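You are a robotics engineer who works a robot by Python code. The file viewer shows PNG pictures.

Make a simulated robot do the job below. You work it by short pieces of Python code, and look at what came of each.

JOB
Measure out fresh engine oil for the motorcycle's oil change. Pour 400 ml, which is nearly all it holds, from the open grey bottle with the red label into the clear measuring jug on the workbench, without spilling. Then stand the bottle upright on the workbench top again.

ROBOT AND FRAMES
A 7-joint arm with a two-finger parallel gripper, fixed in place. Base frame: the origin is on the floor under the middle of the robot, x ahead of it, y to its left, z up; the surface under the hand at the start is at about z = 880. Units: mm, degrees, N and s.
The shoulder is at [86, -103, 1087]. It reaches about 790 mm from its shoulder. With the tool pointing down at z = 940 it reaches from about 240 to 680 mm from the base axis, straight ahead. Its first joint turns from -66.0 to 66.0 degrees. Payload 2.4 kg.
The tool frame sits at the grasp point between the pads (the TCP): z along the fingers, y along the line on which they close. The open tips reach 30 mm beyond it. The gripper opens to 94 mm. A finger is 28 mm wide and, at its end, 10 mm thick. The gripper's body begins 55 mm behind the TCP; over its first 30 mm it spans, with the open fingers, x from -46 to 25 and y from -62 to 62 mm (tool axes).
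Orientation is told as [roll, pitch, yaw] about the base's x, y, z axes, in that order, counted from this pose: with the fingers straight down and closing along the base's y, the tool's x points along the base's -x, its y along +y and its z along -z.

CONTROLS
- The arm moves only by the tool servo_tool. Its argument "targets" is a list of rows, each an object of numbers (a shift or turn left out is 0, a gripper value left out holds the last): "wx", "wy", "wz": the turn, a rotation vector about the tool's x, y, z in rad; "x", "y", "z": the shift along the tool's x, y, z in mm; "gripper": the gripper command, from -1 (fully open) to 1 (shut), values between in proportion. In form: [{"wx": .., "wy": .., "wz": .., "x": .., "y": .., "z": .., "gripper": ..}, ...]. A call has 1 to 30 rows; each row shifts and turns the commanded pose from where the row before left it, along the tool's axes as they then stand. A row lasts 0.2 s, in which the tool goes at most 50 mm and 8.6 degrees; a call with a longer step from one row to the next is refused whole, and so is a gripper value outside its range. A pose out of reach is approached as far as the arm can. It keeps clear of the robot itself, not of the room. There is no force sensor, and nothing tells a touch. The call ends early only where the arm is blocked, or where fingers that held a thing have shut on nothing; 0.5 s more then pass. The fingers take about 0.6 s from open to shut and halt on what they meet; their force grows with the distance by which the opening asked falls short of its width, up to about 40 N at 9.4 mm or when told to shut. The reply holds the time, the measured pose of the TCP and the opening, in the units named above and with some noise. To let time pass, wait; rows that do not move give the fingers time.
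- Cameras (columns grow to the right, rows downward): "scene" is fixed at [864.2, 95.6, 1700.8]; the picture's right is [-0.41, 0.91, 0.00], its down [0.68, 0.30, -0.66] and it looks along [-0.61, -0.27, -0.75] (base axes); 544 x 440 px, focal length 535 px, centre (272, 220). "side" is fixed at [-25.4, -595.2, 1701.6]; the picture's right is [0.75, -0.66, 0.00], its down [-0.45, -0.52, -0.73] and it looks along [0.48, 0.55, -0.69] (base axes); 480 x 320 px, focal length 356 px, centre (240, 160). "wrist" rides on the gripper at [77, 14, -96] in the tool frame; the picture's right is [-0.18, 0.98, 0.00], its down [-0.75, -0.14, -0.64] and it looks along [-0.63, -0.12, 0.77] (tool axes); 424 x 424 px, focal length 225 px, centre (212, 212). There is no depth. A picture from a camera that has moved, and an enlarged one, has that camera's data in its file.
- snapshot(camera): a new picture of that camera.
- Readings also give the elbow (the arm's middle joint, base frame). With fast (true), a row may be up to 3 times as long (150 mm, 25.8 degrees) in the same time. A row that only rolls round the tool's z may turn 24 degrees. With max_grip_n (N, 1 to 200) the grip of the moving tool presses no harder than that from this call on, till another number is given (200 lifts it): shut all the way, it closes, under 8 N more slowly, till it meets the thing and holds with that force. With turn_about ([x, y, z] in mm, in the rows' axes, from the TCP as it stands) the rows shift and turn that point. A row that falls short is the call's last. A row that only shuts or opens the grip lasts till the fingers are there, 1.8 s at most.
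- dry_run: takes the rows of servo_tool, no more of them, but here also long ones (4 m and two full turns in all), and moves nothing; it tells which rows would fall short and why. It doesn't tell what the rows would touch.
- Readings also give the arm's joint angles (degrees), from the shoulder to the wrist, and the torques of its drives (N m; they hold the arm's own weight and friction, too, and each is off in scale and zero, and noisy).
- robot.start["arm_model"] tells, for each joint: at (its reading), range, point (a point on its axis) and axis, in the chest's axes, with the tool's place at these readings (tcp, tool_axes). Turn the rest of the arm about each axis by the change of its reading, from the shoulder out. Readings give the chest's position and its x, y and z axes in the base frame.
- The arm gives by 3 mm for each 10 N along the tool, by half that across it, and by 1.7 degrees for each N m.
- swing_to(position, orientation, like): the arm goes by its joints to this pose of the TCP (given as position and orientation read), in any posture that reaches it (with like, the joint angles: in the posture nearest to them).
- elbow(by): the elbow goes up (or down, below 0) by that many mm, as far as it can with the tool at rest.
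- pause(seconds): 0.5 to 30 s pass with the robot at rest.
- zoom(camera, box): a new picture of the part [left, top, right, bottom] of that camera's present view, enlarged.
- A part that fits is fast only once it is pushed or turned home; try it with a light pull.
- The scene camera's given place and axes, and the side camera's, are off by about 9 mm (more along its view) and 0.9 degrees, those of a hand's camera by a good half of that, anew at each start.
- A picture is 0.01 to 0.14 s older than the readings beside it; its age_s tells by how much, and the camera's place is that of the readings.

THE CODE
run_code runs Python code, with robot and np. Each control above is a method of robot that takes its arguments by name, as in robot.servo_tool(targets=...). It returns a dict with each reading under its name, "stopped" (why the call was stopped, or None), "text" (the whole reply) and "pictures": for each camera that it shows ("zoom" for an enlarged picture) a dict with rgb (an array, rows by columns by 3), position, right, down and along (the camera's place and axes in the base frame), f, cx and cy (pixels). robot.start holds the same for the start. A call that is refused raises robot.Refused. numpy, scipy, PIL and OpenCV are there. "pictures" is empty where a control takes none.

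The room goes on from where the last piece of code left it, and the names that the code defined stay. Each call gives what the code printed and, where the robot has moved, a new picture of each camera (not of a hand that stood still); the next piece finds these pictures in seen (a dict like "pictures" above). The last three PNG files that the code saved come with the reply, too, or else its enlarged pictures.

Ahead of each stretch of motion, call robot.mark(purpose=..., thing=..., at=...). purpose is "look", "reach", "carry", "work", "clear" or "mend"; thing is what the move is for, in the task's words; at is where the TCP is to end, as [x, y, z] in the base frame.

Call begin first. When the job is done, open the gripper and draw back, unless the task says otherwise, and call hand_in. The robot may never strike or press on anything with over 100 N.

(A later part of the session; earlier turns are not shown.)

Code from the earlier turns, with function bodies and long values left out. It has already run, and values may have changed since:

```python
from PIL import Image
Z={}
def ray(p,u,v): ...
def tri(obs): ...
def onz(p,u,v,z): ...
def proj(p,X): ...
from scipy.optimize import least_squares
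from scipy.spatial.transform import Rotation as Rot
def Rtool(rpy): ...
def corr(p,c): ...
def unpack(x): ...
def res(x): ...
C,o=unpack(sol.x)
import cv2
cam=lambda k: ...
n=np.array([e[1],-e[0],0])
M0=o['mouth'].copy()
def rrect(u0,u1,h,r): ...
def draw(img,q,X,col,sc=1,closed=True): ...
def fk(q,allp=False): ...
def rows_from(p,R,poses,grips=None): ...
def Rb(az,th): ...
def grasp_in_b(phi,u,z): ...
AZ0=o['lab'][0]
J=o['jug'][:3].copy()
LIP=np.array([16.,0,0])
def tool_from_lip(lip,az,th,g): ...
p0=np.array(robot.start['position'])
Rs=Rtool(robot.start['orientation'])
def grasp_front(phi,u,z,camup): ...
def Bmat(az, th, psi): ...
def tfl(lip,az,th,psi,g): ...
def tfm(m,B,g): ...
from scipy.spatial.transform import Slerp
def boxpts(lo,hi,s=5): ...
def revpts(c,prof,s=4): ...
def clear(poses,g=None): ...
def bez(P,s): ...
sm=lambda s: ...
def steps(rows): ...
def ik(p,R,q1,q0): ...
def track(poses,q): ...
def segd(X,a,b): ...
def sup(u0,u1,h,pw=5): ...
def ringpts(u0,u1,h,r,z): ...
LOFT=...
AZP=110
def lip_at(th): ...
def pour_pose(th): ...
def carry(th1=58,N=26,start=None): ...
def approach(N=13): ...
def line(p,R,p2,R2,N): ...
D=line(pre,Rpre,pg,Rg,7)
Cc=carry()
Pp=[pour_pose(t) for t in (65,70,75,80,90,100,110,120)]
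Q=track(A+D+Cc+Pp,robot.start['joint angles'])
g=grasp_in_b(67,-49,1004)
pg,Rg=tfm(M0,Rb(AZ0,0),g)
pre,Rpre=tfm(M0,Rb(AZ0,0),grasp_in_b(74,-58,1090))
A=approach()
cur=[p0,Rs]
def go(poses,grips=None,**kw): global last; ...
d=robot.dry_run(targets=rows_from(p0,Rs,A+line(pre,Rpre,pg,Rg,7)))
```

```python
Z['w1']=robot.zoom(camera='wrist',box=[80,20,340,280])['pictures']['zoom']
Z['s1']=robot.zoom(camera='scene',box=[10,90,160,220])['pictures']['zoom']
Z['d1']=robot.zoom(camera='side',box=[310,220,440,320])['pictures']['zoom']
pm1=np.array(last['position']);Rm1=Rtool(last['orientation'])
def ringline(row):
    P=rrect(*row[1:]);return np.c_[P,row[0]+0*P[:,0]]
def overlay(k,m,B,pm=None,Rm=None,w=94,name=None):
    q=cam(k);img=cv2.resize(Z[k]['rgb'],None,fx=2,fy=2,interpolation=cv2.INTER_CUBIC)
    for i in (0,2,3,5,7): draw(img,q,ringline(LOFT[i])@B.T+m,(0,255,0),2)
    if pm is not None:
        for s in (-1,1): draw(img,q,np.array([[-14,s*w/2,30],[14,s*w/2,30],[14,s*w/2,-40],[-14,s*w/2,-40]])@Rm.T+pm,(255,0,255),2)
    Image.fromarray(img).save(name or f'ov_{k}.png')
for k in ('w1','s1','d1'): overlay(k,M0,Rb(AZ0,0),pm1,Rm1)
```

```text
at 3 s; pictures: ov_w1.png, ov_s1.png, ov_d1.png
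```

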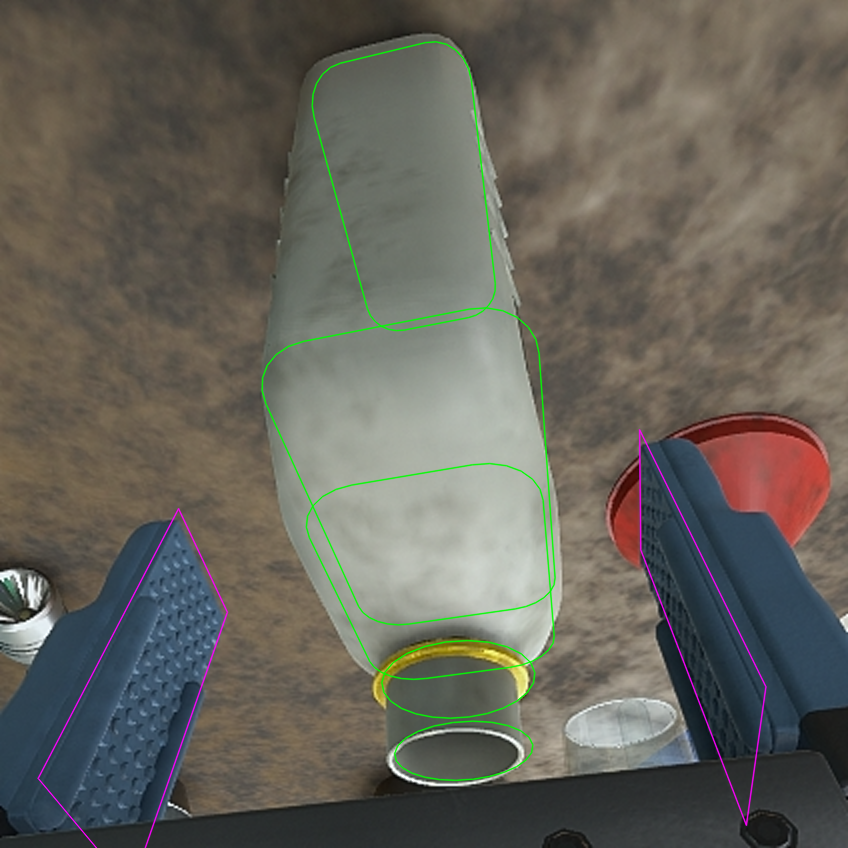

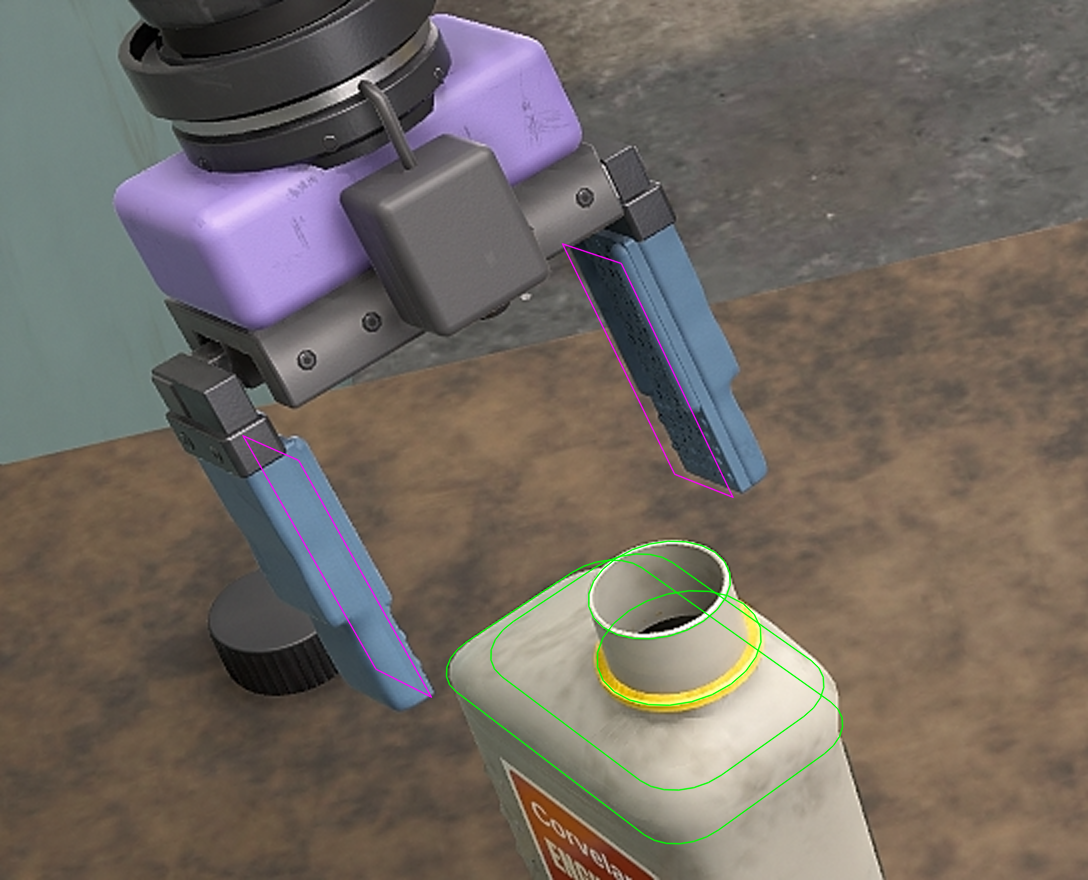

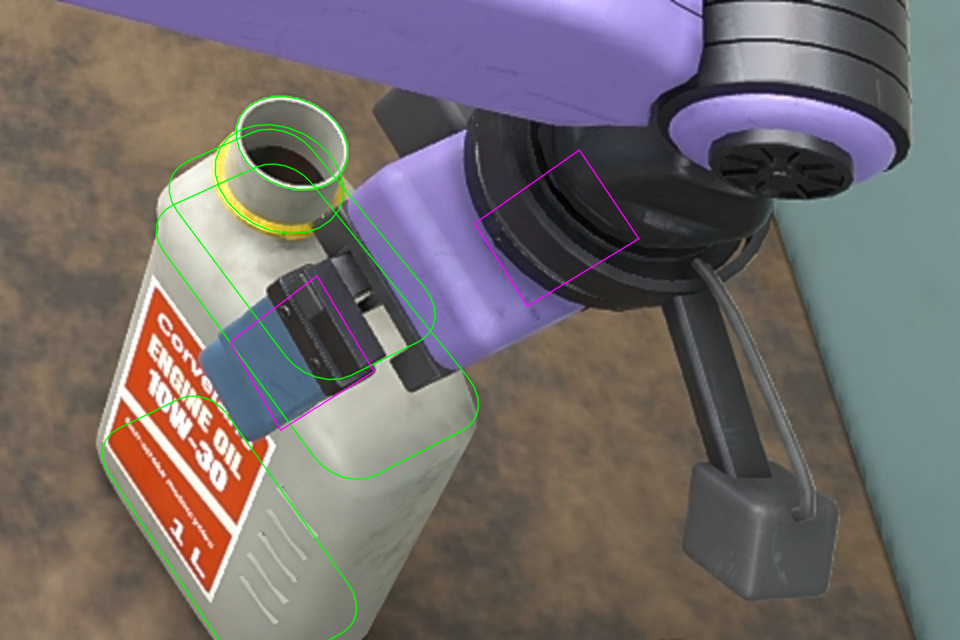

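```python
pg2=pg+n*0.8
D=line(cur[0],cur[1],pg2,Rg,7)
r=go(D+[(pg2,Rg)],grips=[None]*7+[1]);print(r['text'])
pmg=np.array(last['position']);Rmg=Rtool(last['orientation'])
Z['w2']=robot.zoom(camera='wrist',box=[0,0,424,424])['pictures']['zoom']
Z['s2']=robot.zoom(camera='scene',box=[20,130,180,275])['pictures']['zoom']
Z['d2']=robot.zoom(camera='side',box=[300,220,430,320])['pictures']['zoom']
for k in ('w2','s2','d2'): overlay(k,M0,Rb(AZ0,0),pmg,Rmg,last['gripper_width'])
```

```text
t 5.8 stopped None pos [ 388.8 -479.4 1005.5] err [ 0.23 -1.35  1.5 ] [0.12 0.06 0.1 ] w 65.5 q [52.8, 4.6, 60.6, 46.2, 17.0, 89.2, -134.4]
t: 5.8
position: [388.8, -479.4, 1005.5]
orientation: [0.1, -23.1, 74.4]
gripper_width: 65.5
joint angles: [52.8, 4.6, 60.6, 46.2, 17.0, 89.2, -134.4]
joint torques: [-0.22, -0.02, -10.89, -3.63, 0.26, 0.47, -0.06]
elbow: [226.5, -332.0, 1239.0]
joints allow a turn about the tool's z of: [310.0, -40.0]
chest position: [1.3, -0.4, 1119.7]
chest axes: [[1.0, 0.0, 0.0], [0.0, 1.0, 0.0], [0.0, 0.0, 1.0]]
at 6 s; pictures: scene, wrist, side, ov_w2.png, ov_s2.png, ov_d2.png
```

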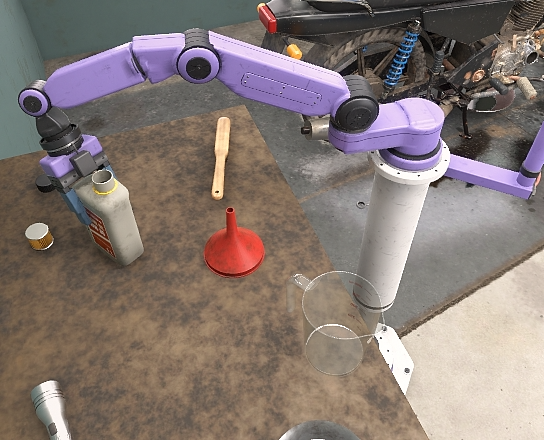

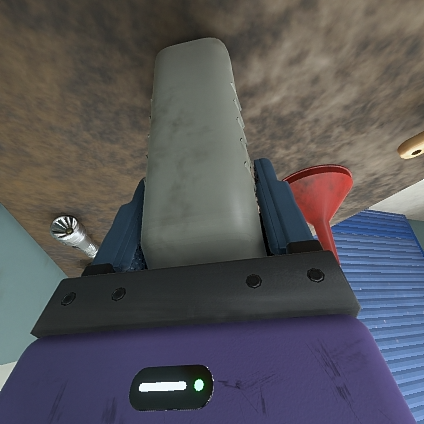

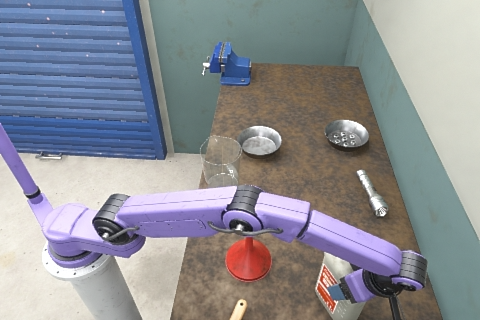

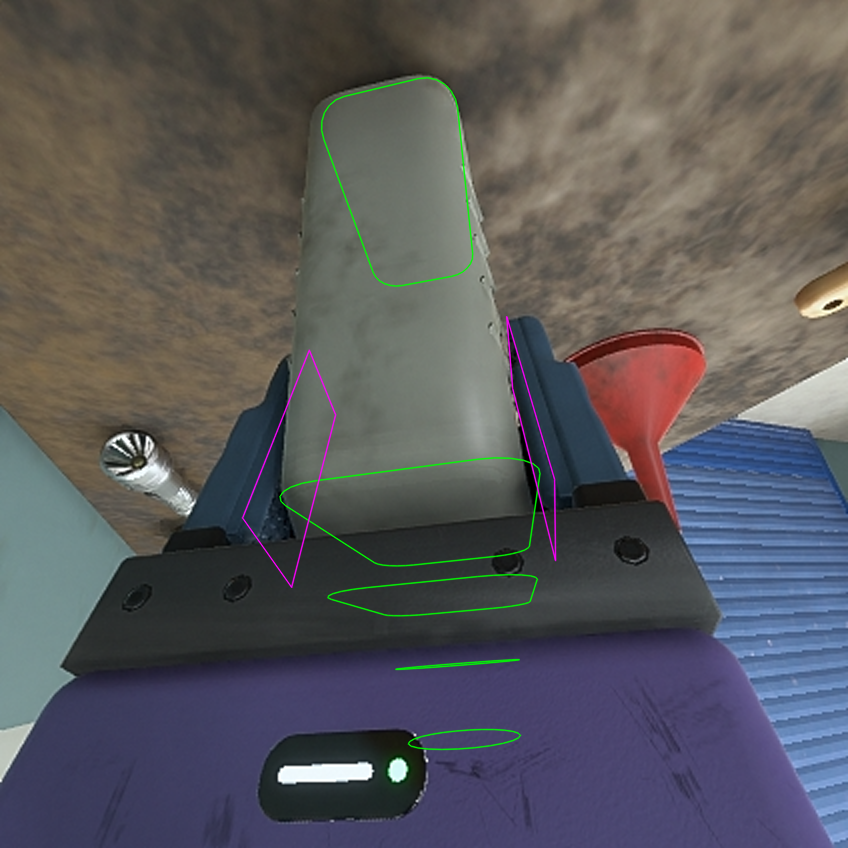

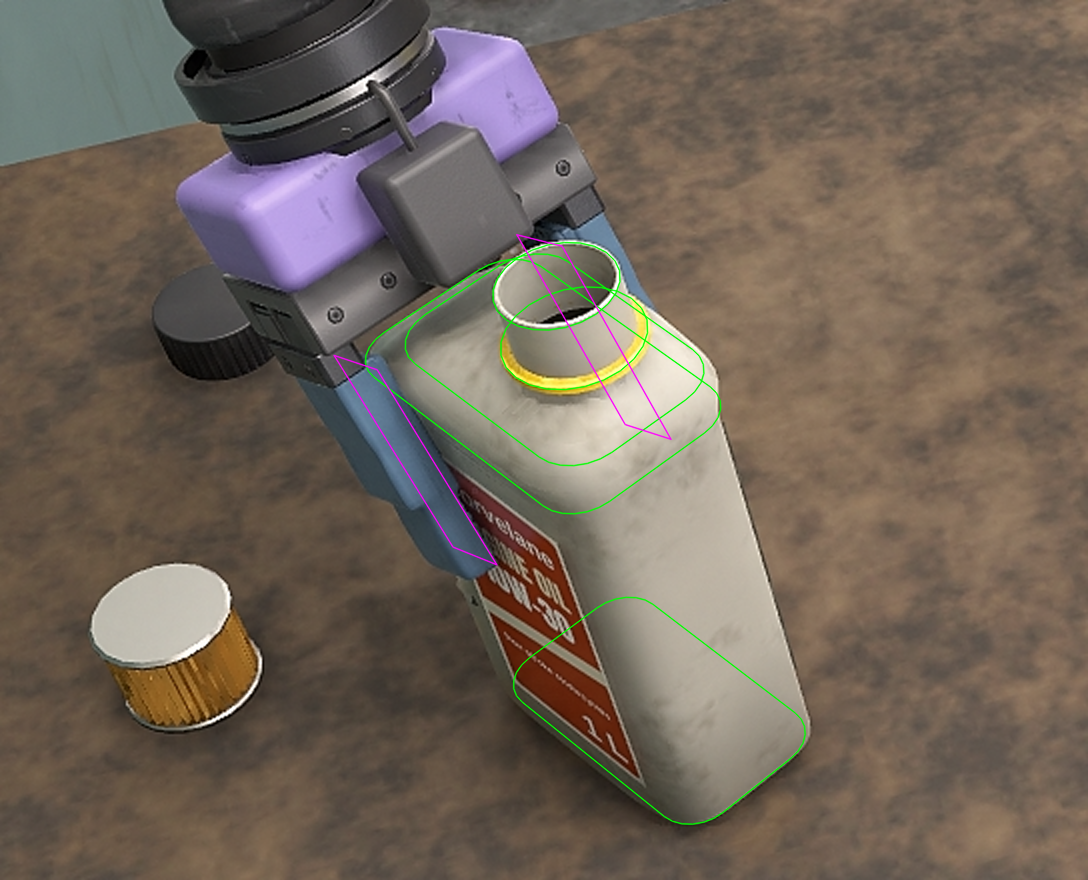

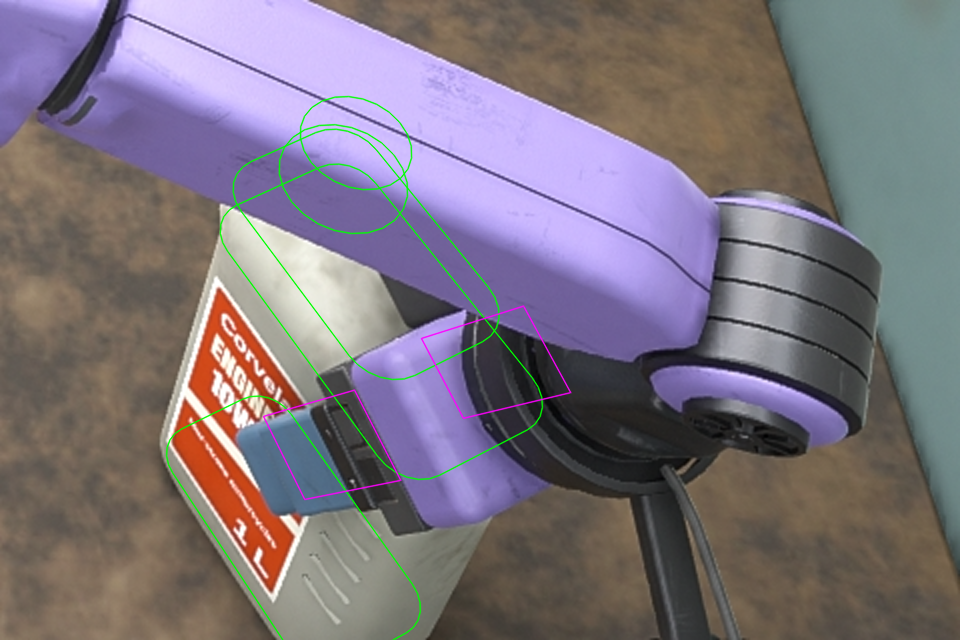

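```python
r=robot.zoom(camera='wrist',box=[215,140,315,265]);print(r['text'])
r=robot.zoom(camera='wrist',box=[85,160,195,285])
r=robot.zoom(camera='scene',box=[50,165,140,238])
```

```text
3.39 times; it has an f, cx and cy of its own
at 6 s; pictures: 095_zoom.png, 096_zoom.png, 097_zoom.png
```

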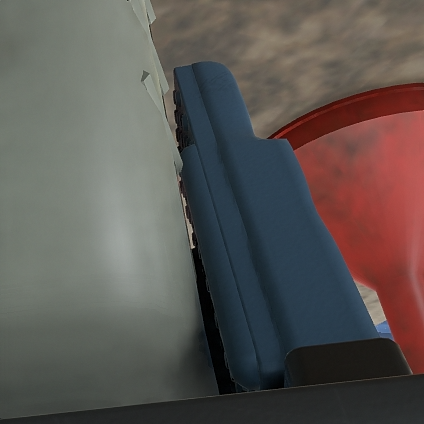

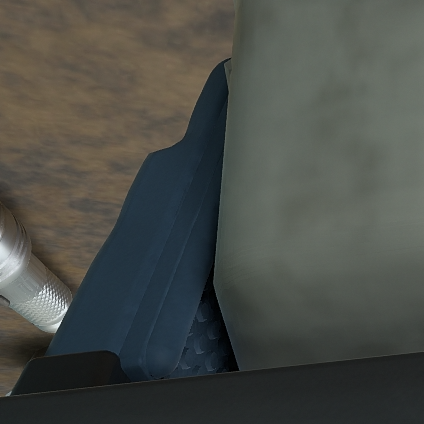

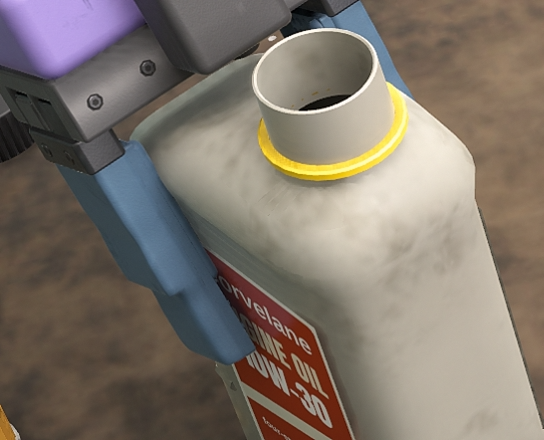

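```python
r=robot.snapshot(camera='wrist');print({k:v for k,v in r.items() if k!='pictures'})
W0=r['pictures']['wrist']
# silhouette rays in the bottle frame: lateral offset at several depths
B0=Rb(AZ0,0)
for k,l in [('w1',[(262,390),(272,460),(285,525),(320,600),(350,655),(520,330),(535,410),(555,490),(562,560),(558,620),(300,110),(478,100)])]:
    q=cam(k)
    for u,v in l:
        oo,d=ray(q,u,v);oo=B0.T@(oo-M0);d=B0.T@d
        print((u,v),[ (oo+d*(uu-oo[0])/d[0]).round(1) for uu in (-68,-45,-20,10)])
```

```text
{'stopped': None, 'text': 'taken', 'taken': ''}
(262, 390) [array([-68. ,  16. ,  36.4]), array([-45. ,  15.3,  27.1]), array([-20. ,  14.5,  17. ]), array([10. , 13.7,  4.8])]
(272, 460) [array([-68. ,  16.3,  55.1]), array([-45. ,  15.7,  50.2]), array([-20. ,  15. ,  44.8]), array([10. , 14.2, 38.4])]
(285, 525) [array([-68. ,  17.4,  69.4]), array([-45. ,  17. ,  67.8]), array([-20. ,  16.6,  66.1]), array([10. , 16.2, 64. ])]
(320, 600) [array([-68. ,  22.4,  83.1]), array([-45. ,  23.3,  84.8]), array([-20. ,  24.2,  86.5]), array([10. , 25.3, 88.7])]
(350, 655) [array([-68. ,  26.4,  91.6]), array([-45. ,  28.1,  95.2]), array([-20. ,  30.1,  99.1]), array([ 10. ,  32.4, 103.9])]
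(520, 330) [array([-68. ,  86.7,  27.7]), array([-45. , 102.6,  16.4]), array([-20. , 119.9,   4.1]), array([ 10. , 140.6, -10.7])]
(535, 410) [array([-68. ,  79.8,  49.1]), array([-45. ,  94.1,  42.8]), array([-20. , 109.7,  36. ]), array([ 10. , 128.3,  27.7])]
(555, 490) [array([-68. ,  75.3,  66.3]), array([-45. ,  88.6,  64. ]), array([-20. , 102.9,  61.4]), array([ 10. , 120.2,  58.4])]
(562, 560) [array([-68. ,  70.2,  78.5]), array([-45. ,  82.3,  79. ]), array([-20. ,  95.4,  79.6]), array([ 10. , 111.1,  80.4])]
(558, 620) [array([-68. ,  64.8,  87.5]), array([-45. ,  75.6,  90.1]), array([-20. ,  87.4,  93. ]), array([ 10. , 101.4,  96.5])]
(300, 110) [array([ -68. ,   50.7, -102.9]), array([ -45. ,   58.2, -144.9]), array([ -20. ,   66.3, -190.5]), array([  10. ,   76. , -245.2])]
(478, 100) [array([-68. , 122.2, -82.2]), array([ -45. ,  146.5, -119.3]), array([ -20. ,  172.8, -159.6]), array([  10. ,  204.4, -208. ])]
at 6 s; pictures: none, as the robot has not moved
```

```python
for k,l in [('w1',[(262,390),(272,460),(285,525),(320,600),(350,655),(518,330),(535,410),(555,490),(562,560),(558,620),(298,110),(478,100)]),('w2',[(310,130),(298,290),(291,380),(283,485),(466,130),(490,290),(510,370),(520,440)])]:
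    q=cam(k)
    for u,v in l:
        oo,d=ray(q,u/2,v/2);oo=B0.T@(oo-M0);d=B0.T@d
        print(k,(u,v),[ (oo+d*(uu-oo[0])/d[0]).round(1).tolist() for uu in (-68,-45,-20,10)])
    print(oo)
```

```text
w1 (262, 390) [[-68.0, -31.2, -61.8], [-45.0, -42.9, -94.2], [-20.0, -55.7, -129.3], [10.0, -71.0, -171.5]]
w1 (272, 460) [[-68.0, -27.0, -38.3], [-45.0, -37.7, -65.2], [-20.0, -49.4, -94.3], [10.0, -63.4, -129.3]]
w1 (285, 525) [[-68.0, -22.9, -19.6], [-45.0, -32.7, -42.1], [-20.0, -43.3, -66.5], [10.0, -56.1, -95.8]]
w1 (320, 600) [[-68.0, -15.2, -0.5], [-45.0, -23.2, -18.5], [-20.0, -31.9, -38.1], [10.0, -42.3, -61.5]]
w1 (350, 655) [[-68.0, -9.6, 11.6], [-45.0, -16.3, -3.5], [-20.0, -23.6, -19.9], [10.0, -32.3, -39.6]]
w1 (518, 330) [[-68.0, 26.7, -66.0], [-45.0, 28.5, -99.3], [-20.0, 30.5, -135.5], [10.0, 32.9, -178.9]]
w1 (535, 410) [[-68.0, 27.0, -39.5], [-45.0, 29.0, -66.6], [-20.0, 31.0, -96.0], [10.0, 33.5, -131.4]]
w1 (555, 490) [[-68.0, 27.9, -17.4], [-45.0, 30.0, -39.3], [-20.0, 32.3, -63.2], [10.0, 35.0, -91.8]]
w1 (562, 560) [[-68.0, 26.8, -1.4], [-45.0, 28.6, -19.5], [-20.0, 30.6, -39.3], [10.0, 33.1, -63.0]]
w1 (558, 620) [[-68.0, 24.4, 10.5], [-45.0, 25.7, -4.9], [-20.0, 27.1, -21.6], [10.0, 28.8, -41.7]]
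w1 (298, 110) [[-68.0, -31.5, -208.8], [-45.0, -43.3, -275.5], [-20.0, -56.1, -348.1], [10.0, -71.5, -435.3]]
w1 (478, 100) [[-68.0, 27.7, -184.5], [-45.0, 29.8, -245.7], [-20.0, 32.1, -312.1], [10.0, 34.8, -391.8]]
[-166.1    18.85   76.11]
w2 (310, 130) [[-68.0, -31.5, -211.5], [-45.0, -43.3, -256.2], [-20.0, -56.2, -304.8], [10.0, -71.6, -363.1]]
w2 (298, 290) [[-68.0, -31.1, -126.1], [-45.0, -42.9, -150.7], [-20.0, -55.7, -177.4], [10.0, -71.0, -209.4]]
w2 (291, 380) [[-68.0, -31.0, -92.9], [-45.0, -42.8, -109.5], [-20.0, -55.6, -127.7], [10.0, -70.9, -149.5]]
w2 (283, 485) [[-68.0, -30.9, -62.2], [-45.0, -42.7, -71.7], [-20.0, -55.4, -81.9], [10.0, -70.7, -94.3]]
w2 (466, 130) [[-68.0, 28.4, -188.6], [-45.0, 30.7, -227.9], [-20.0, 33.2, -270.7], [10.0, 36.2, -322.0]]
w2 (490, 290) [[-68.0, 26.6, -112.4], [-45.0, 28.4, -133.7], [-20.0, 30.5, -156.8], [10.0, 32.9, -184.6]]
w2 (510, 370) [[-68.0, 27.9, -85.1], [-45.0, 30.0, -99.9], [-20.0, 32.4, -116.1], [10.0, 35.2, -135.4]]
w2 (520, 440) [[-68.0, 27.1, -65.6], [-45.0, 29.1, -75.9], [-20.0, 31.3, -87.0], [10.0, 33.9, -100.4]]
[-165.36   18.68  -22.2 ]
at 6 s; pictures: none, as the robot has not moved
```

```python
ee=Rb(AZP,0)[:,0]
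pmid,Rmid=tool_from_lip(J-ee*80+[-10,0,105],AZP-4,42,g)
def carry1(N=20):
    ps=cur[0];P=[ps,ps+[0,0,70],ps+[15,60,100],pmid+[-15,-90,0],pmid]
    return [(bez(P,sm(s)),Rb(AZ0+(AZP-4-AZ0)*sm((s-.18)/.82),42*sm((s-.25)/.75))@g[1]) for s in np.linspace(0,1,N+1)[1:]]
C1=carry1();print(pmid,steps(rows_from(cur[0],cur[1],C1)),clear(C1,g))
print('if it hung upright',clear([(pmid,Rb(AZP-4,0)@g[1])],g)['B-jug'])
Pp=[pour_pose(t) for t in (55,65,70,80,90,100,110,120)]
d=robot.dry_run(targets=rows_from(cur[0],cur[1],C1+Pp));print(d['text'])
if 'every row' in d['text']:
    robot.mark(purpose='carry',thing='grey oil bottle',at=[float(v) for v in pour_pose(62)[0]])
    r=go(C1);print(r['text'])
    def bpose():
        pm=np.array(last['position']);Rm=Rtool(last['orientation']);B=Rm@g[1].T
        return pm-B@g[0],B,pm,Rm
    Z['w3']=r['pictures']['wrist'];Z['s3']=robot.zoom(camera='scene',box=[110,130,400,380])['pictures']['zoom']
    for k in ('w3','s3'): overlay(k,*bpose(),last['gripper_width'])
```

```text
[ 475.7  -171.51 1110.65] (np.float64(32.6), np.float64(5.1)) {'fing-jug': (108, 19), 'fing-fun': (99, 12), 'fing-tab': (93, 0), 'fing-axis': (434, 19), 'hand-jug': (134, 19), 'hand-fun': (167, 12), 'hand-tab': (155, 0), 'hand-axis': (413, 19), 'B-jug': (63, 19), 'B-fun': (87, 11), 'B-tab': (1, 0), 'B-axis': (441, 19)}
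if it hung upright (30, 0)
every row is in reach
t 10.3 stopped None pos [ 476.9 -171.  1111.3] err [1.2  0.51 0.65] [ 0.31 -0.01 -0.07] w 64.9 q [21.7, -11.5, 12.4, 104.9, -20.3, 55.8, -105.7]
t: 10.3
position: [476.9, -171.0, 1111.3]
orientation: [-0.1, 18.7, 105.9]
gripper_width: 64.9
joint angles: [21.7, -11.5, 12.4, 104.9, -20.3, 55.8, -105.7]
joint torques: [-0.53, -0.12, -8.11, -5.48, -0.43, -0.07, -0.06]
elbow: [210.7, -63.2, 1398.1]
joints allow a turn about the tool's z of: [290.0, -70.0]
chest position: [1.3, -0.4, 1119.7]
chest axes: [[1.0, 0.0, 0.0], [0.0, 1.0, 0.0], [0.0, 0.0, 1.0]]
Traceback (most recent call last):
  File "code22", line 16, in <module>
    Z['w3']=r['pictures']['wrist'];Z['s3']=robot.zoom(camera='scene',box=[110,130,400,380])['pictures']['zoom']
            ~~~~~~~~~~~~~^^^^^^^^^
KeyError: 'wrist'
at 10 s; pictures: scene, wrist, side
```

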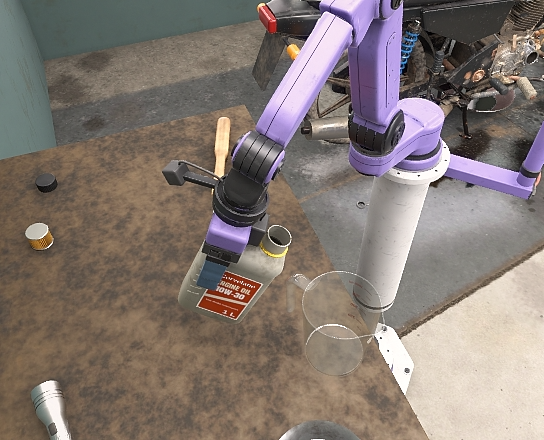

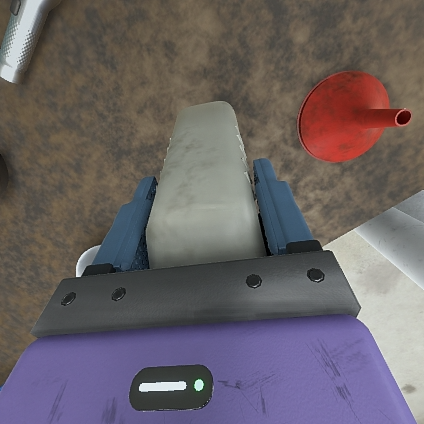

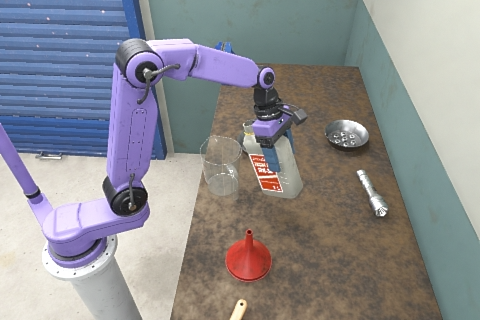

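```python
Z['w3']=seen['wrist'];Z['s3']=robot.zoom(camera='scene',box=[170,205,310,325])['pictures']['zoom']
Z['d3']=robot.zoom(camera='side',box=[215,105,335,205])['pictures']['zoom']
for k in ('w3','s3','d3'): overlay(k,*bpose(),last['gripper_width'])
```

```text
at 10 s; pictures: ov_w3.png, ov_s3.png, ov_d3.png
```

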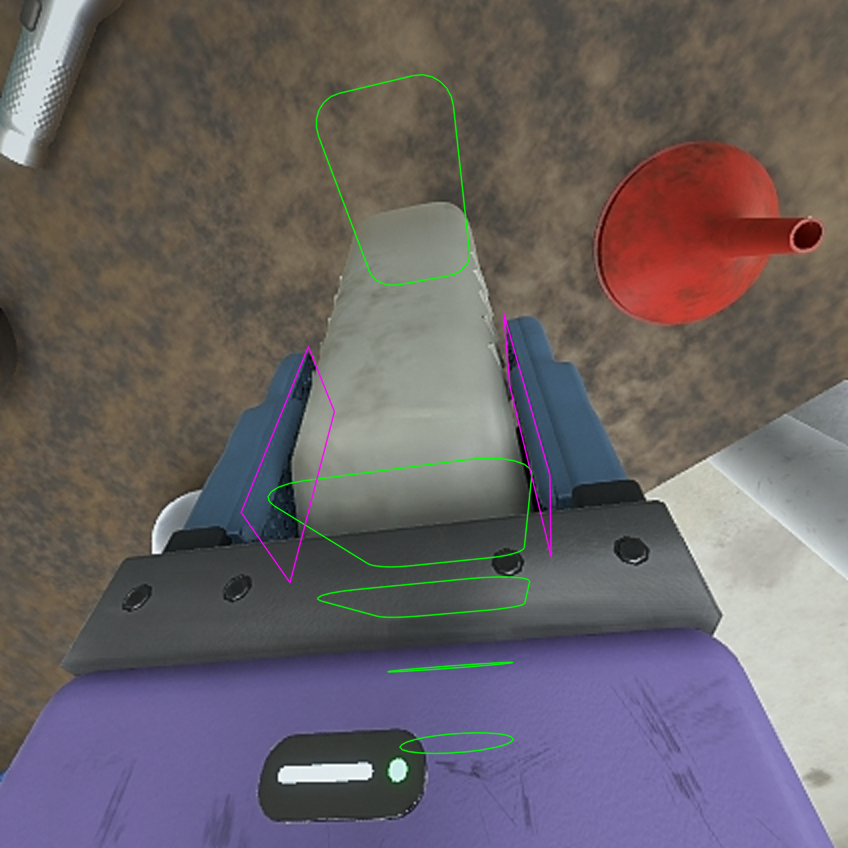

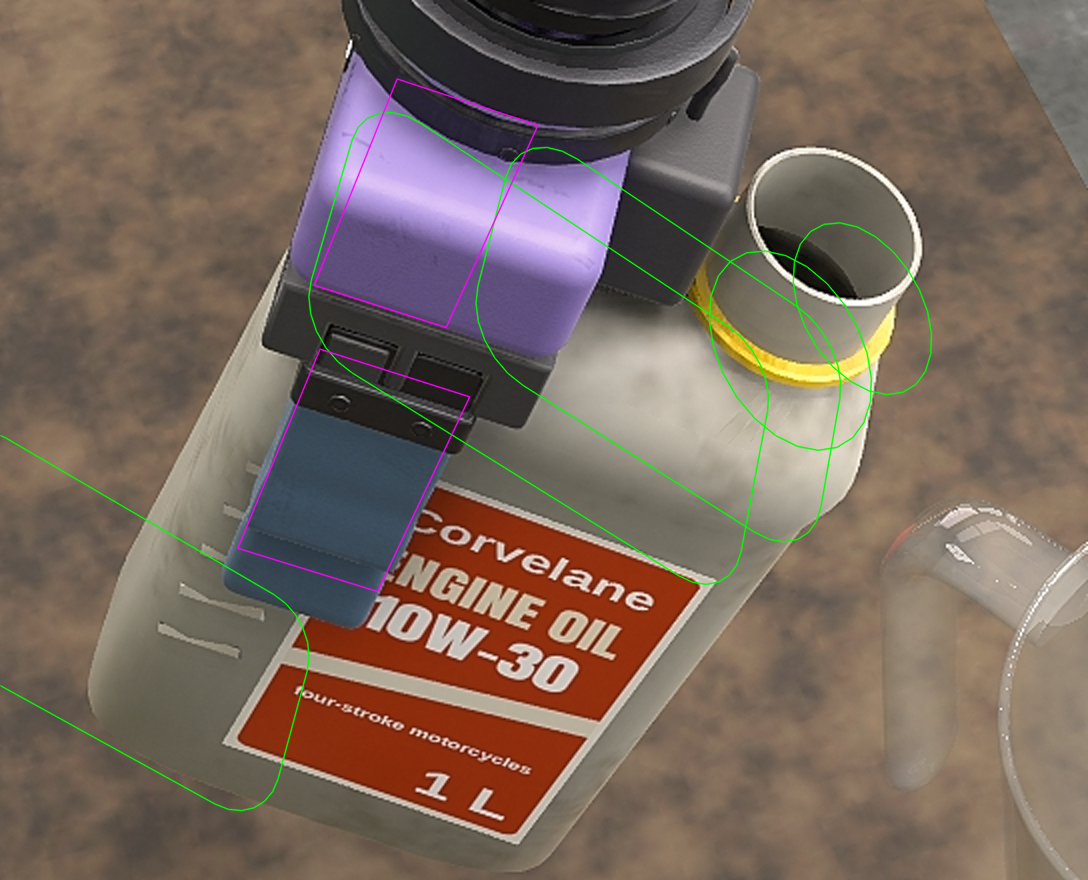

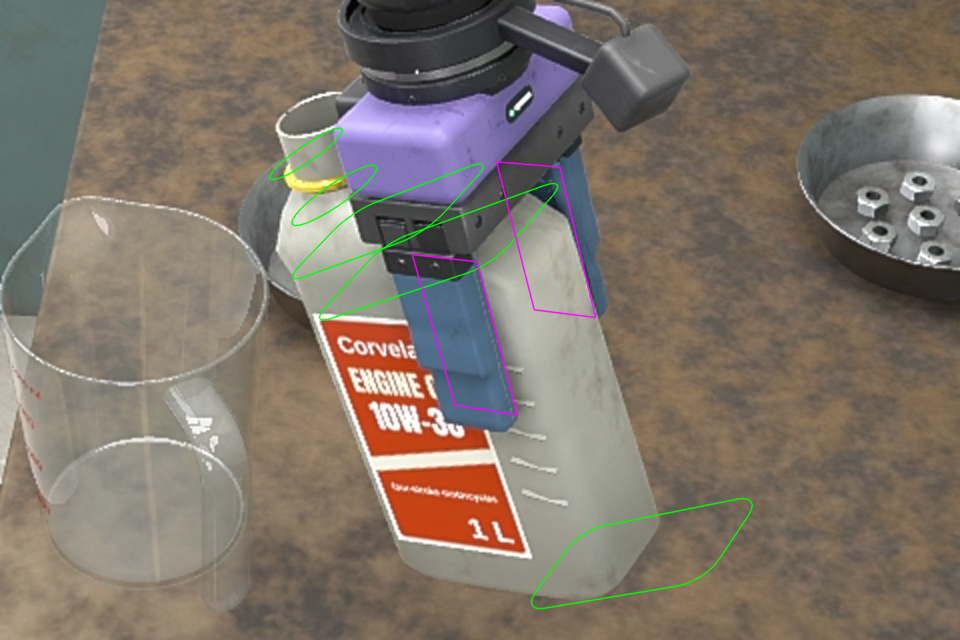

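```python
_,lh,lu0,lu1,lz0,lz1=o['lab'];lz0-=M0[2];lz1-=M0[2]
# label corners in the bottle frame: side -1 = scene side (y=-lh), +1 = robot side
def LC(side,front,top): return np.array([lu0 if front else lu1,side*lh,lz1 if top else lz0])
def fitpose(obs,m,B):
    def f(x):
        BB=B@Rot.from_rotvec(x[3:]).as_matrix()
        return np.concatenate([proj(cam(k),m+x[:3]+BB@X)-np.array([u,v])/2 for k,u,v,X in obs])
    s=least_squares(f,np.zeros(6));print('res',s.fun.round(1))
    return m+s.x[:3],B@Rot.from_rotvec(s.x[3:]).as_matrix()
m,B,pm,Rm=bpose()
obs=[('s3',717,581,LC(-1,1,1)),('s3',518,843,LC(-1,1,0)),('s3',222,743,LC(-1,0,0)),('s3',835,226,np.zeros(3)),('d3',313,314,LC(1,1,1)),('d3',396,540,LC(1,1,0)),('d3',531,557,LC(1,0,0))]
m3,B3=fitpose(obs,m,B)
print(m3,Rot.from_matrix(B3).as_euler('ZYX',degrees=True),'rel',np.degrees(Rot.from_matrix(B.T@B3).as_rotvec()),B.T@(m3-m))
g3=(B3.T@(pm-m3),B3.T@Rm);print('g3',g3[0],g3[1][:,2],'g',g[0])
Rr=(B.T@B3)[np.ix_([0,2],[0,2])];tt=(B.T@(m3-m))[[0,2]];print('pivot',np.linalg.solve(np.eye(2)-Rr,tt))
for X in ([-46,0,-55],[-46,0,-85],[-25,0,-55],[25,0,-55],[0,0,30]): print(X,g3[0]+g3[1]@np.array(X))
print(clear([(pm,Rm)],g3))
```

```text
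res [-0.6 -0.6 -0.1 -0.2  0.8  0.2  0.2  0.5 -0.4 -0.2  1.1 -0.5  0.1  0.5]
[ 452.09  -87.15 1163.09] [106.01  22.52  -0.17] rel [ -0.13 -19.18   0.09] [-18.16   0.75  12.46]
g3 [-60.94  -0.48 -81.33] [ 0.07  0.   -1.  ] g [-49.     0.   -84.37]
pivot [-45.97 -47.52]
[-46, 0, -55] [-18.71  -0.67 -23.39]
[-46, 0, -85] [-20.71  -0.72   6.54]
[-25, 0, -55] [-39.66  -0.63 -24.79]
[25, 0, -55] [-89.55  -0.53 -28.12]
[0, 0, 30] [ -58.94   -0.43 -111.27]
{'fing-jug': (108, 0), 'fing-fun': (130, 0), 'fing-tab': (198, 0), 'fing-axis': (435, 0), 'hand-jug': (135, 0), 'hand-fun': (190, 0), 'hand-tab': (269, 0), 'hand-axis': (414, 0), 'B-jug': (44, 0), 'B-fun': (120, 0), 'B-tab': (82, 0), 'B-axis': (437, 0)}
at 10 s; pictures: none, as the robot has not moved
```

```python
g_orig=g
def planar(g3):
    phi=np.degrees(np.arctan2(-g3[1][2,2],g3[1][0,2]));return grasp_in_b(phi,g3[0][0],g3[0][2]+M0[2]),phi
g,phi=planar(g3);print(phi)
def lip_at(th):
    h=np.interp(th,[48,60,70,80,90,100,125],[92,70,54,41,31,27,27]);b=np.interp(th,[48,60,70,80,95,120],[45,20,13,15,16,10])
    return J-ee*b+[0,0,h]
Pp=[pour_pose(t) for t in (55,65,70,80,90,100,105,110,115)]
def bline(lip0,az0,th0,lip1,az1,th1,N):
    return [tool_from_lip(lip0+(lip1-lip0)*f,az0+(az1-az0)*f,th0+(th1-th0)*f,g) for f in sm(np.linspace(0,1,N+1)[1:])]
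def bstate():
    B=cur[1]@g[1].T;a=Rot.from_matrix(B).as_euler('ZYZ',degrees=True)
    az=np.degrees(np.arctan2(-B[0,1],B[1,1]));th=np.degrees(np.arctan2(-B[2,0],B[2,2]))
    return cur[0]-B@(g[0]-LIP),az,th
print(bstate())
C2=bline(*bstate(),lip_at(48),AZP,48,10)
print(steps(rows_from(cur[0],cur[1],C2)),clear(C2,g),clear(Pp[:6],g),clear(Pp,g),sep='\n')
d=robot.dry_run(targets=rows_from(cur[0],cur[1],C2+Pp));print(d['text'])
print(track(C2+Pp,last['joint angles'])[9:].round())
```

```text
86.17757316044506
(array([ 447.46,  -73.02, 1155.77]), np.float64(106.0), np.float64(22.82242683955493))
(np.float64(4.8), np.float64(3.8))
{'fing-jug': (108, 9), 'fing-fun': (129, 0), 'fing-tab': (198, 0), 'fing-axis': (422, 8), 'hand-jug': (105, 9), 'hand-fun': (189, 0), 'hand-tab': (247, 9), 'hand-axis': (376, 9), 'B-jug': (44, 0), 'B-fun': (119, 0), 'B-tab': (81, 0), 'B-axis': (435, 8)}
{'fing-jug': (94, 2), 'fing-fun': (152, 0), 'fing-tab': (211, 0), 'fing-axis': (378, 5), 'hand-jug': (51, 5), 'hand-fun': (204, 0), 'hand-tab': (186, 5), 'hand-axis': (355, 3), 'B-jug': (21, 4), 'B-fun': (141, 0), 'B-tab': (101, 0), 'B-axis': (418, 5)}
{'fing-jug': (94, 2), 'fing-fun': (152, 0), 'fing-tab': (211, 0), 'fing-axis': (366, 8), 'hand-jug': (32, 8), 'hand-fun': (204, 0), 'hand-tab': (141, 8), 'hand-axis': (349, 8), 'B-jug': (21, 4), 'B-fun': (141, 0), 'B-tab': (101, 0), 'B-axis': (412, 8)}
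every row is in reach
[[ 11. -14.   9. 118. -56.  53. -72.]
 [  8. -15.   9. 122. -65.  57. -61.]
 [  4. -17.  12. 126. -75.  64. -47.]
 [  3. -18.  13. 128. -78.  69. -42.]
 [  1. -19.  18. 130. -84.  77. -33.]
 [ -1. -20.  23. 132. -88.  87. -25.]
 [ -3. -20.  28. 132. -90.  97. -20.]
 [ -4. -20.  30. 132. -90. 102. -18.]
 [ -4. -20.  33. 132. -90. 107. -16.]
 [ -5. -20.  36. 132. -90. 112. -14.]]
at 10 s; pictures: scene, wrist, side
```

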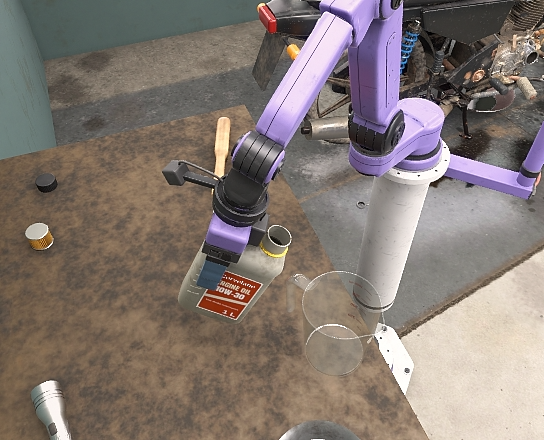

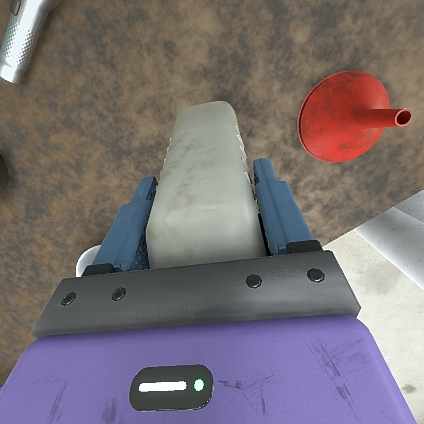

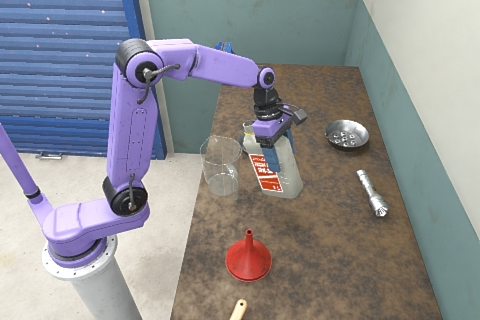

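```python
robot.mark(purpose='carry',thing='grey oil bottle',at=[float(v) for v in C2[-1][0]])
r=go(C2)
Z['w4']=robot.snapshot(camera='wrist')['pictures']['wrist']
Z['s4']=robot.zoom(camera='scene',box=[190,205,400,380])['pictures']['zoom']
Z['d4']=robot.zoom(camera='side',box=[185,100,335,205])['pictures']['zoom']
for k in ('w4','s4','d4'): overlay(k,*bpose(),last['gripper_width'])
```

```text
t 12.5 stopped None pos [ 484.4 -142.7 1120.9] err [1.26 0.39 1.29] [ 0.22 -0.07 -0.16] w 64.8 q [11.2, -13.5, 9.4, 117.3, -55.8, 53.1, -72.4]
at 13 s; pictures: scene, wrist, side, ov_w4.png, ov_s4.png, ov_d4.png
```

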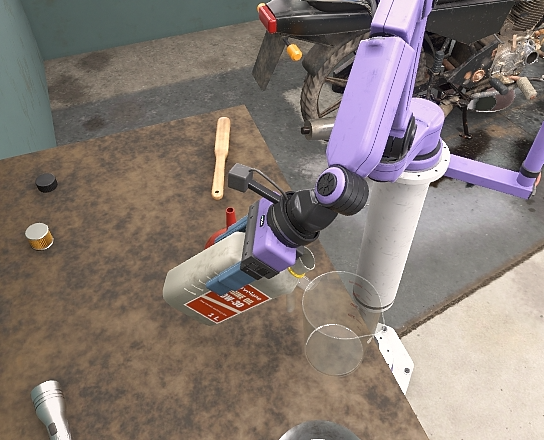

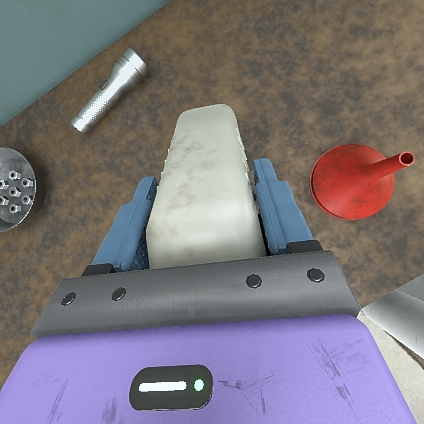

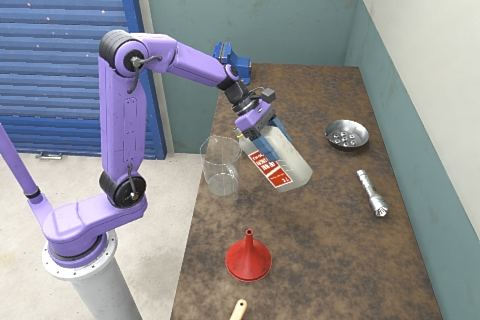

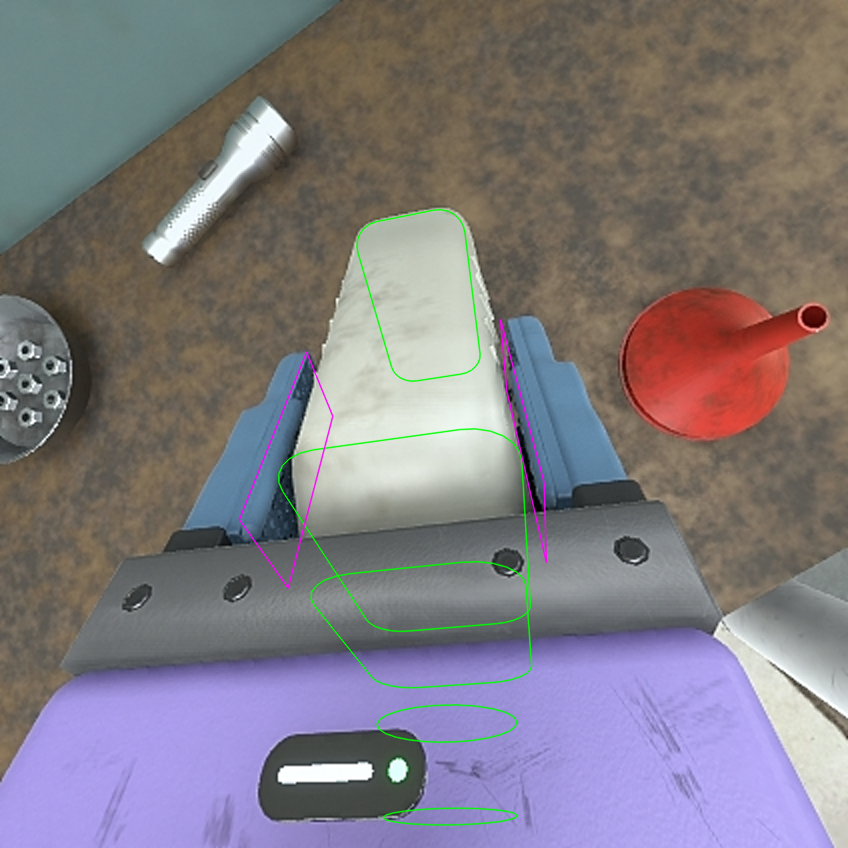

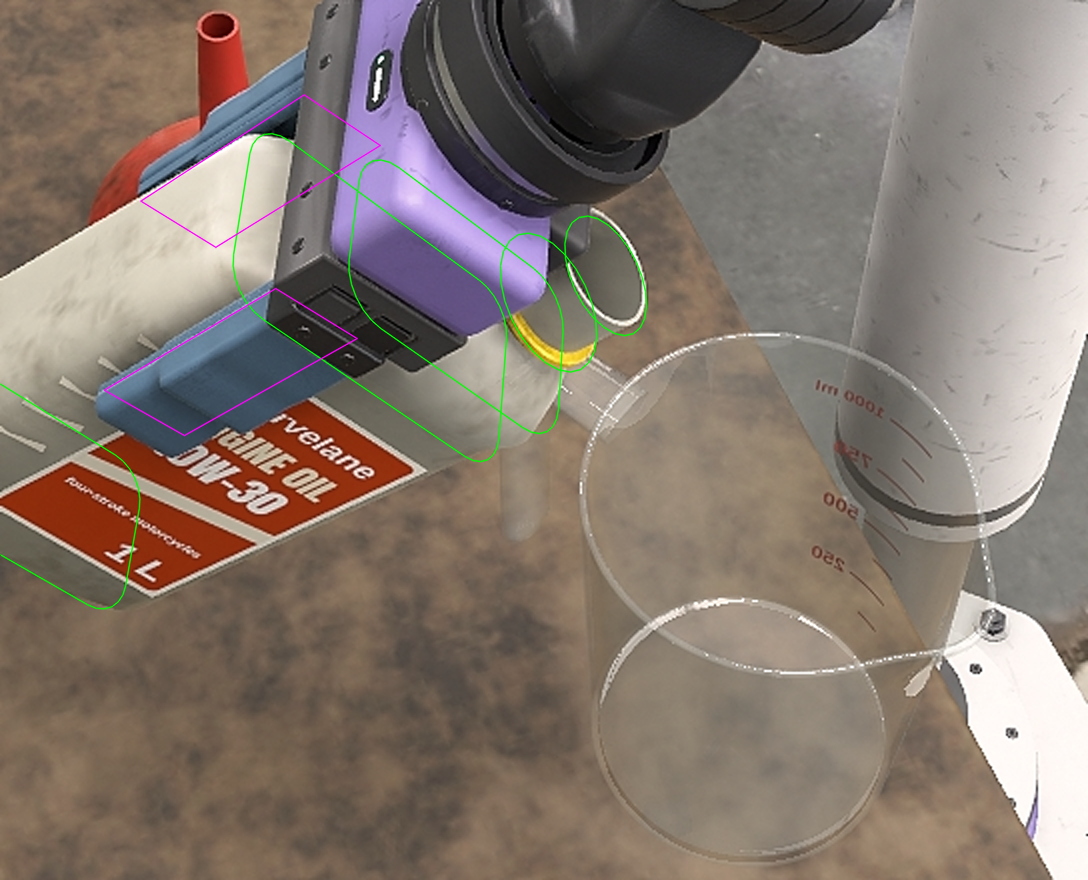

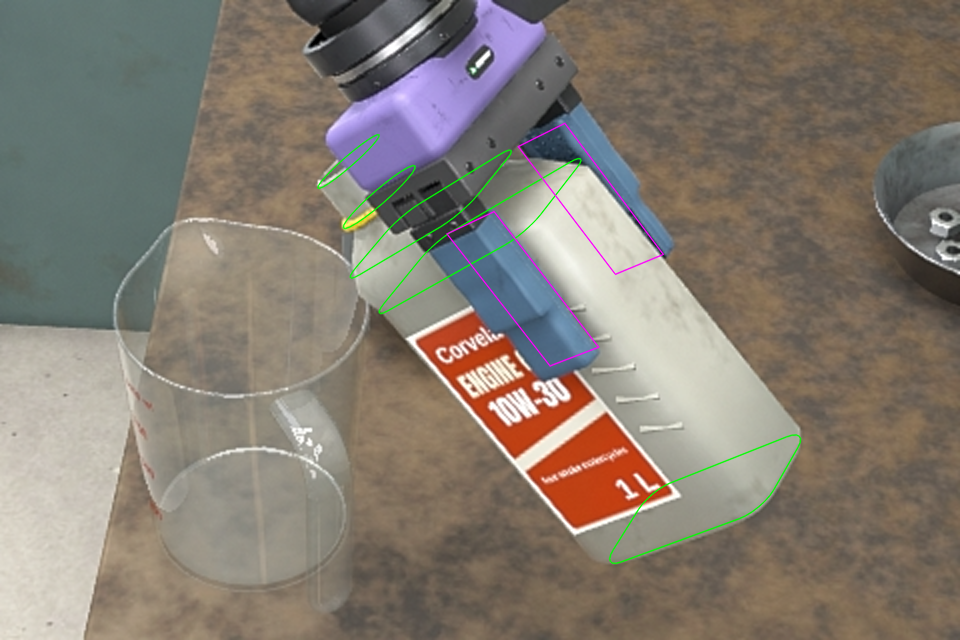

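```python
from scipy.optimize import brentq
rj=lambda z:48.46+(58.0-48.46)*(z-880)/(1025-880)
def onjug(q,u,v,far=True,dr=0):
    oo,d=ray(q,u,v)
    f=lambda z:np.linalg.norm((oo+d*(z-oo[2])/d[2])[:2]-J[:2])-rj(z)-dr
    zs=np.arange(780,1200,1.);fs=np.array([f(z) for z in zs]);i=np.where(fs[:-1]*fs[1:]<0)[0]
    i=i[0] if far else i[-1];z=brentq(f,zs[i],zs[i+1]);return oo+d*(z-oo[2])/d[2]
mk={125:(704,453),250:(719,408),375:(733,362),500:(748,317),625:(762,274),750:(776,229),875:(791,187),1000:(805,144)}
MZ=[]
for V,(u,v) in mk.items():
    X=onjug(cam('sj0'),u/2,v/2);MZ.append(X[2]);print(V,X,np.degrees(np.arctan2(X[1]-J[1],X[0]-J[0])).round(1))
print(np.diff(MZ),np.sqrt(125000/np.diff(MZ)/np.pi))
# cavity model
gx,gy,gz=np.meshgrid(np.arange(-82,27,1.)+.5,np.arange(-30,30,1.5)+.75,np.arange(-207,0,1.5)+.75,indexing='ij')
L=[np.interp(gz,LOFT[[0,1,2,3,4,7],0],np.r_[LOFT[:4,i],LOFT[7,i],LOFT[7,i]]) for i in range(1,5)]
dx=np.abs(gx-(L[0]+L[1])/2)-((L[1]-L[0])/2-L[3]);dy=np.abs(gy)-(L[2]-L[3])
ins=np.hypot(np.maximum(dx,0),np.maximum(dy,0))<L[3]-1.3
cx_,cz_=gx[ins],gz[ins];print('cap',ins.sum()*2.25/1000)
for th in (60,65,68,70,72,75,78,80,83,86,88,90,92,94,96,100):
    t=np.radians(th);h=-cx_*np.sin(t)+cz_*np.cos(t);h0=-15.7*np.sin(t);h1=max(h0,h0-26*np.cos(t))
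    print(th,round((h<h0).sum()*2.25/1000),round((h<h1).sum()*2.25/1000))
```

```text
125 [390.62  36.08 905.68] 140.8
250 [389.82  36.75 921.48] 140.8
375 [388.86  37.17 936.77] 141.1
500 [388.11  37.81 951.78] 141.0
625 [387.37  38.34 965.68] 141.1
750 [386.53  38.77 979.68] 141.3
875 [385.99  39.51 993.  ] 141.1
1000 [ 385.3    40.   1005.95] 141.1
[15.8  15.3  15.01 13.89 14.   13.33 12.95] [50.19 51.   51.48 53.52 53.31 54.64 55.44]
cap 993.1725
60 715 715
65 612 612
68 538 538
70 489 489
72 442 442
75 374 374
78 308 308
80 264 264
83 200 200
86 137 137
88 95 95
90 51 51
92 18 25
94 6 12
96 3 8
100 0 5
at 13 s; pictures: none, as the robot has not moved
```

```python
def lip_at(th):
    h=np.interp(th,[48,60,70,80,90,100,125],[92,68,52,40,31,27,27]);b=np.interp(th,[48,60,68,80,95,120],[45,22,14,17,17,10])
    return J-ee*b+[0,0,h]
g=grasp_in_b(87.0,-61.2,-81.2+M0[2])
th0=bstate()[2];print(th0)
robot.mark(purpose='work',thing='pour 400 ml of oil from the bottle into the measuring jug',at=[float(v) for v in pour_pose(92)[0]])
P1=bline(*bstate(),lip_at(67),AZP,67,10);print(clear(P1,g))
r=go(P1)
Z['w5']=robot.snapshot(camera='wrist')['pictures']['wrist']
Z['s5']=robot.zoom(camera='scene',box=[190,205,400,380])['pictures']['zoom']
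Z['d5']=robot.zoom(camera='side',box=[185,100,335,205])['pictures']['zoom']
for k in ('w5','s5','d5'): overlay(k,*bpose(),last['gripper_width'])
```

```text
47.17757316044507
{'fing-jug': (93, 9), 'fing-fun': (149, 0), 'fing-tab': (209, 1), 'fing-axis': (397, 9), 'hand-jug': (79, 9), 'hand-fun': (200, 0), 'hand-tab': (224, 9), 'hand-axis': (358, 9), 'B-jug': (28, 9), 'B-fun': (137, 0), 'B-tab': (94, 0), 'B-axis': (421, 9)}
t 14.7 stopped None pos [ 470.3 -109.  1121.7] err [-0.18 -0.69  0.7 ] [ 0.12 -0.05  0.08] w 64.8 q [3.8, -17.5, 12.8, 127.3, -77.1, 66.3, -44.0]
at 15 s; pictures: scene, wrist, side, ov_w5.png, ov_s5.png, ov_d5.png
```

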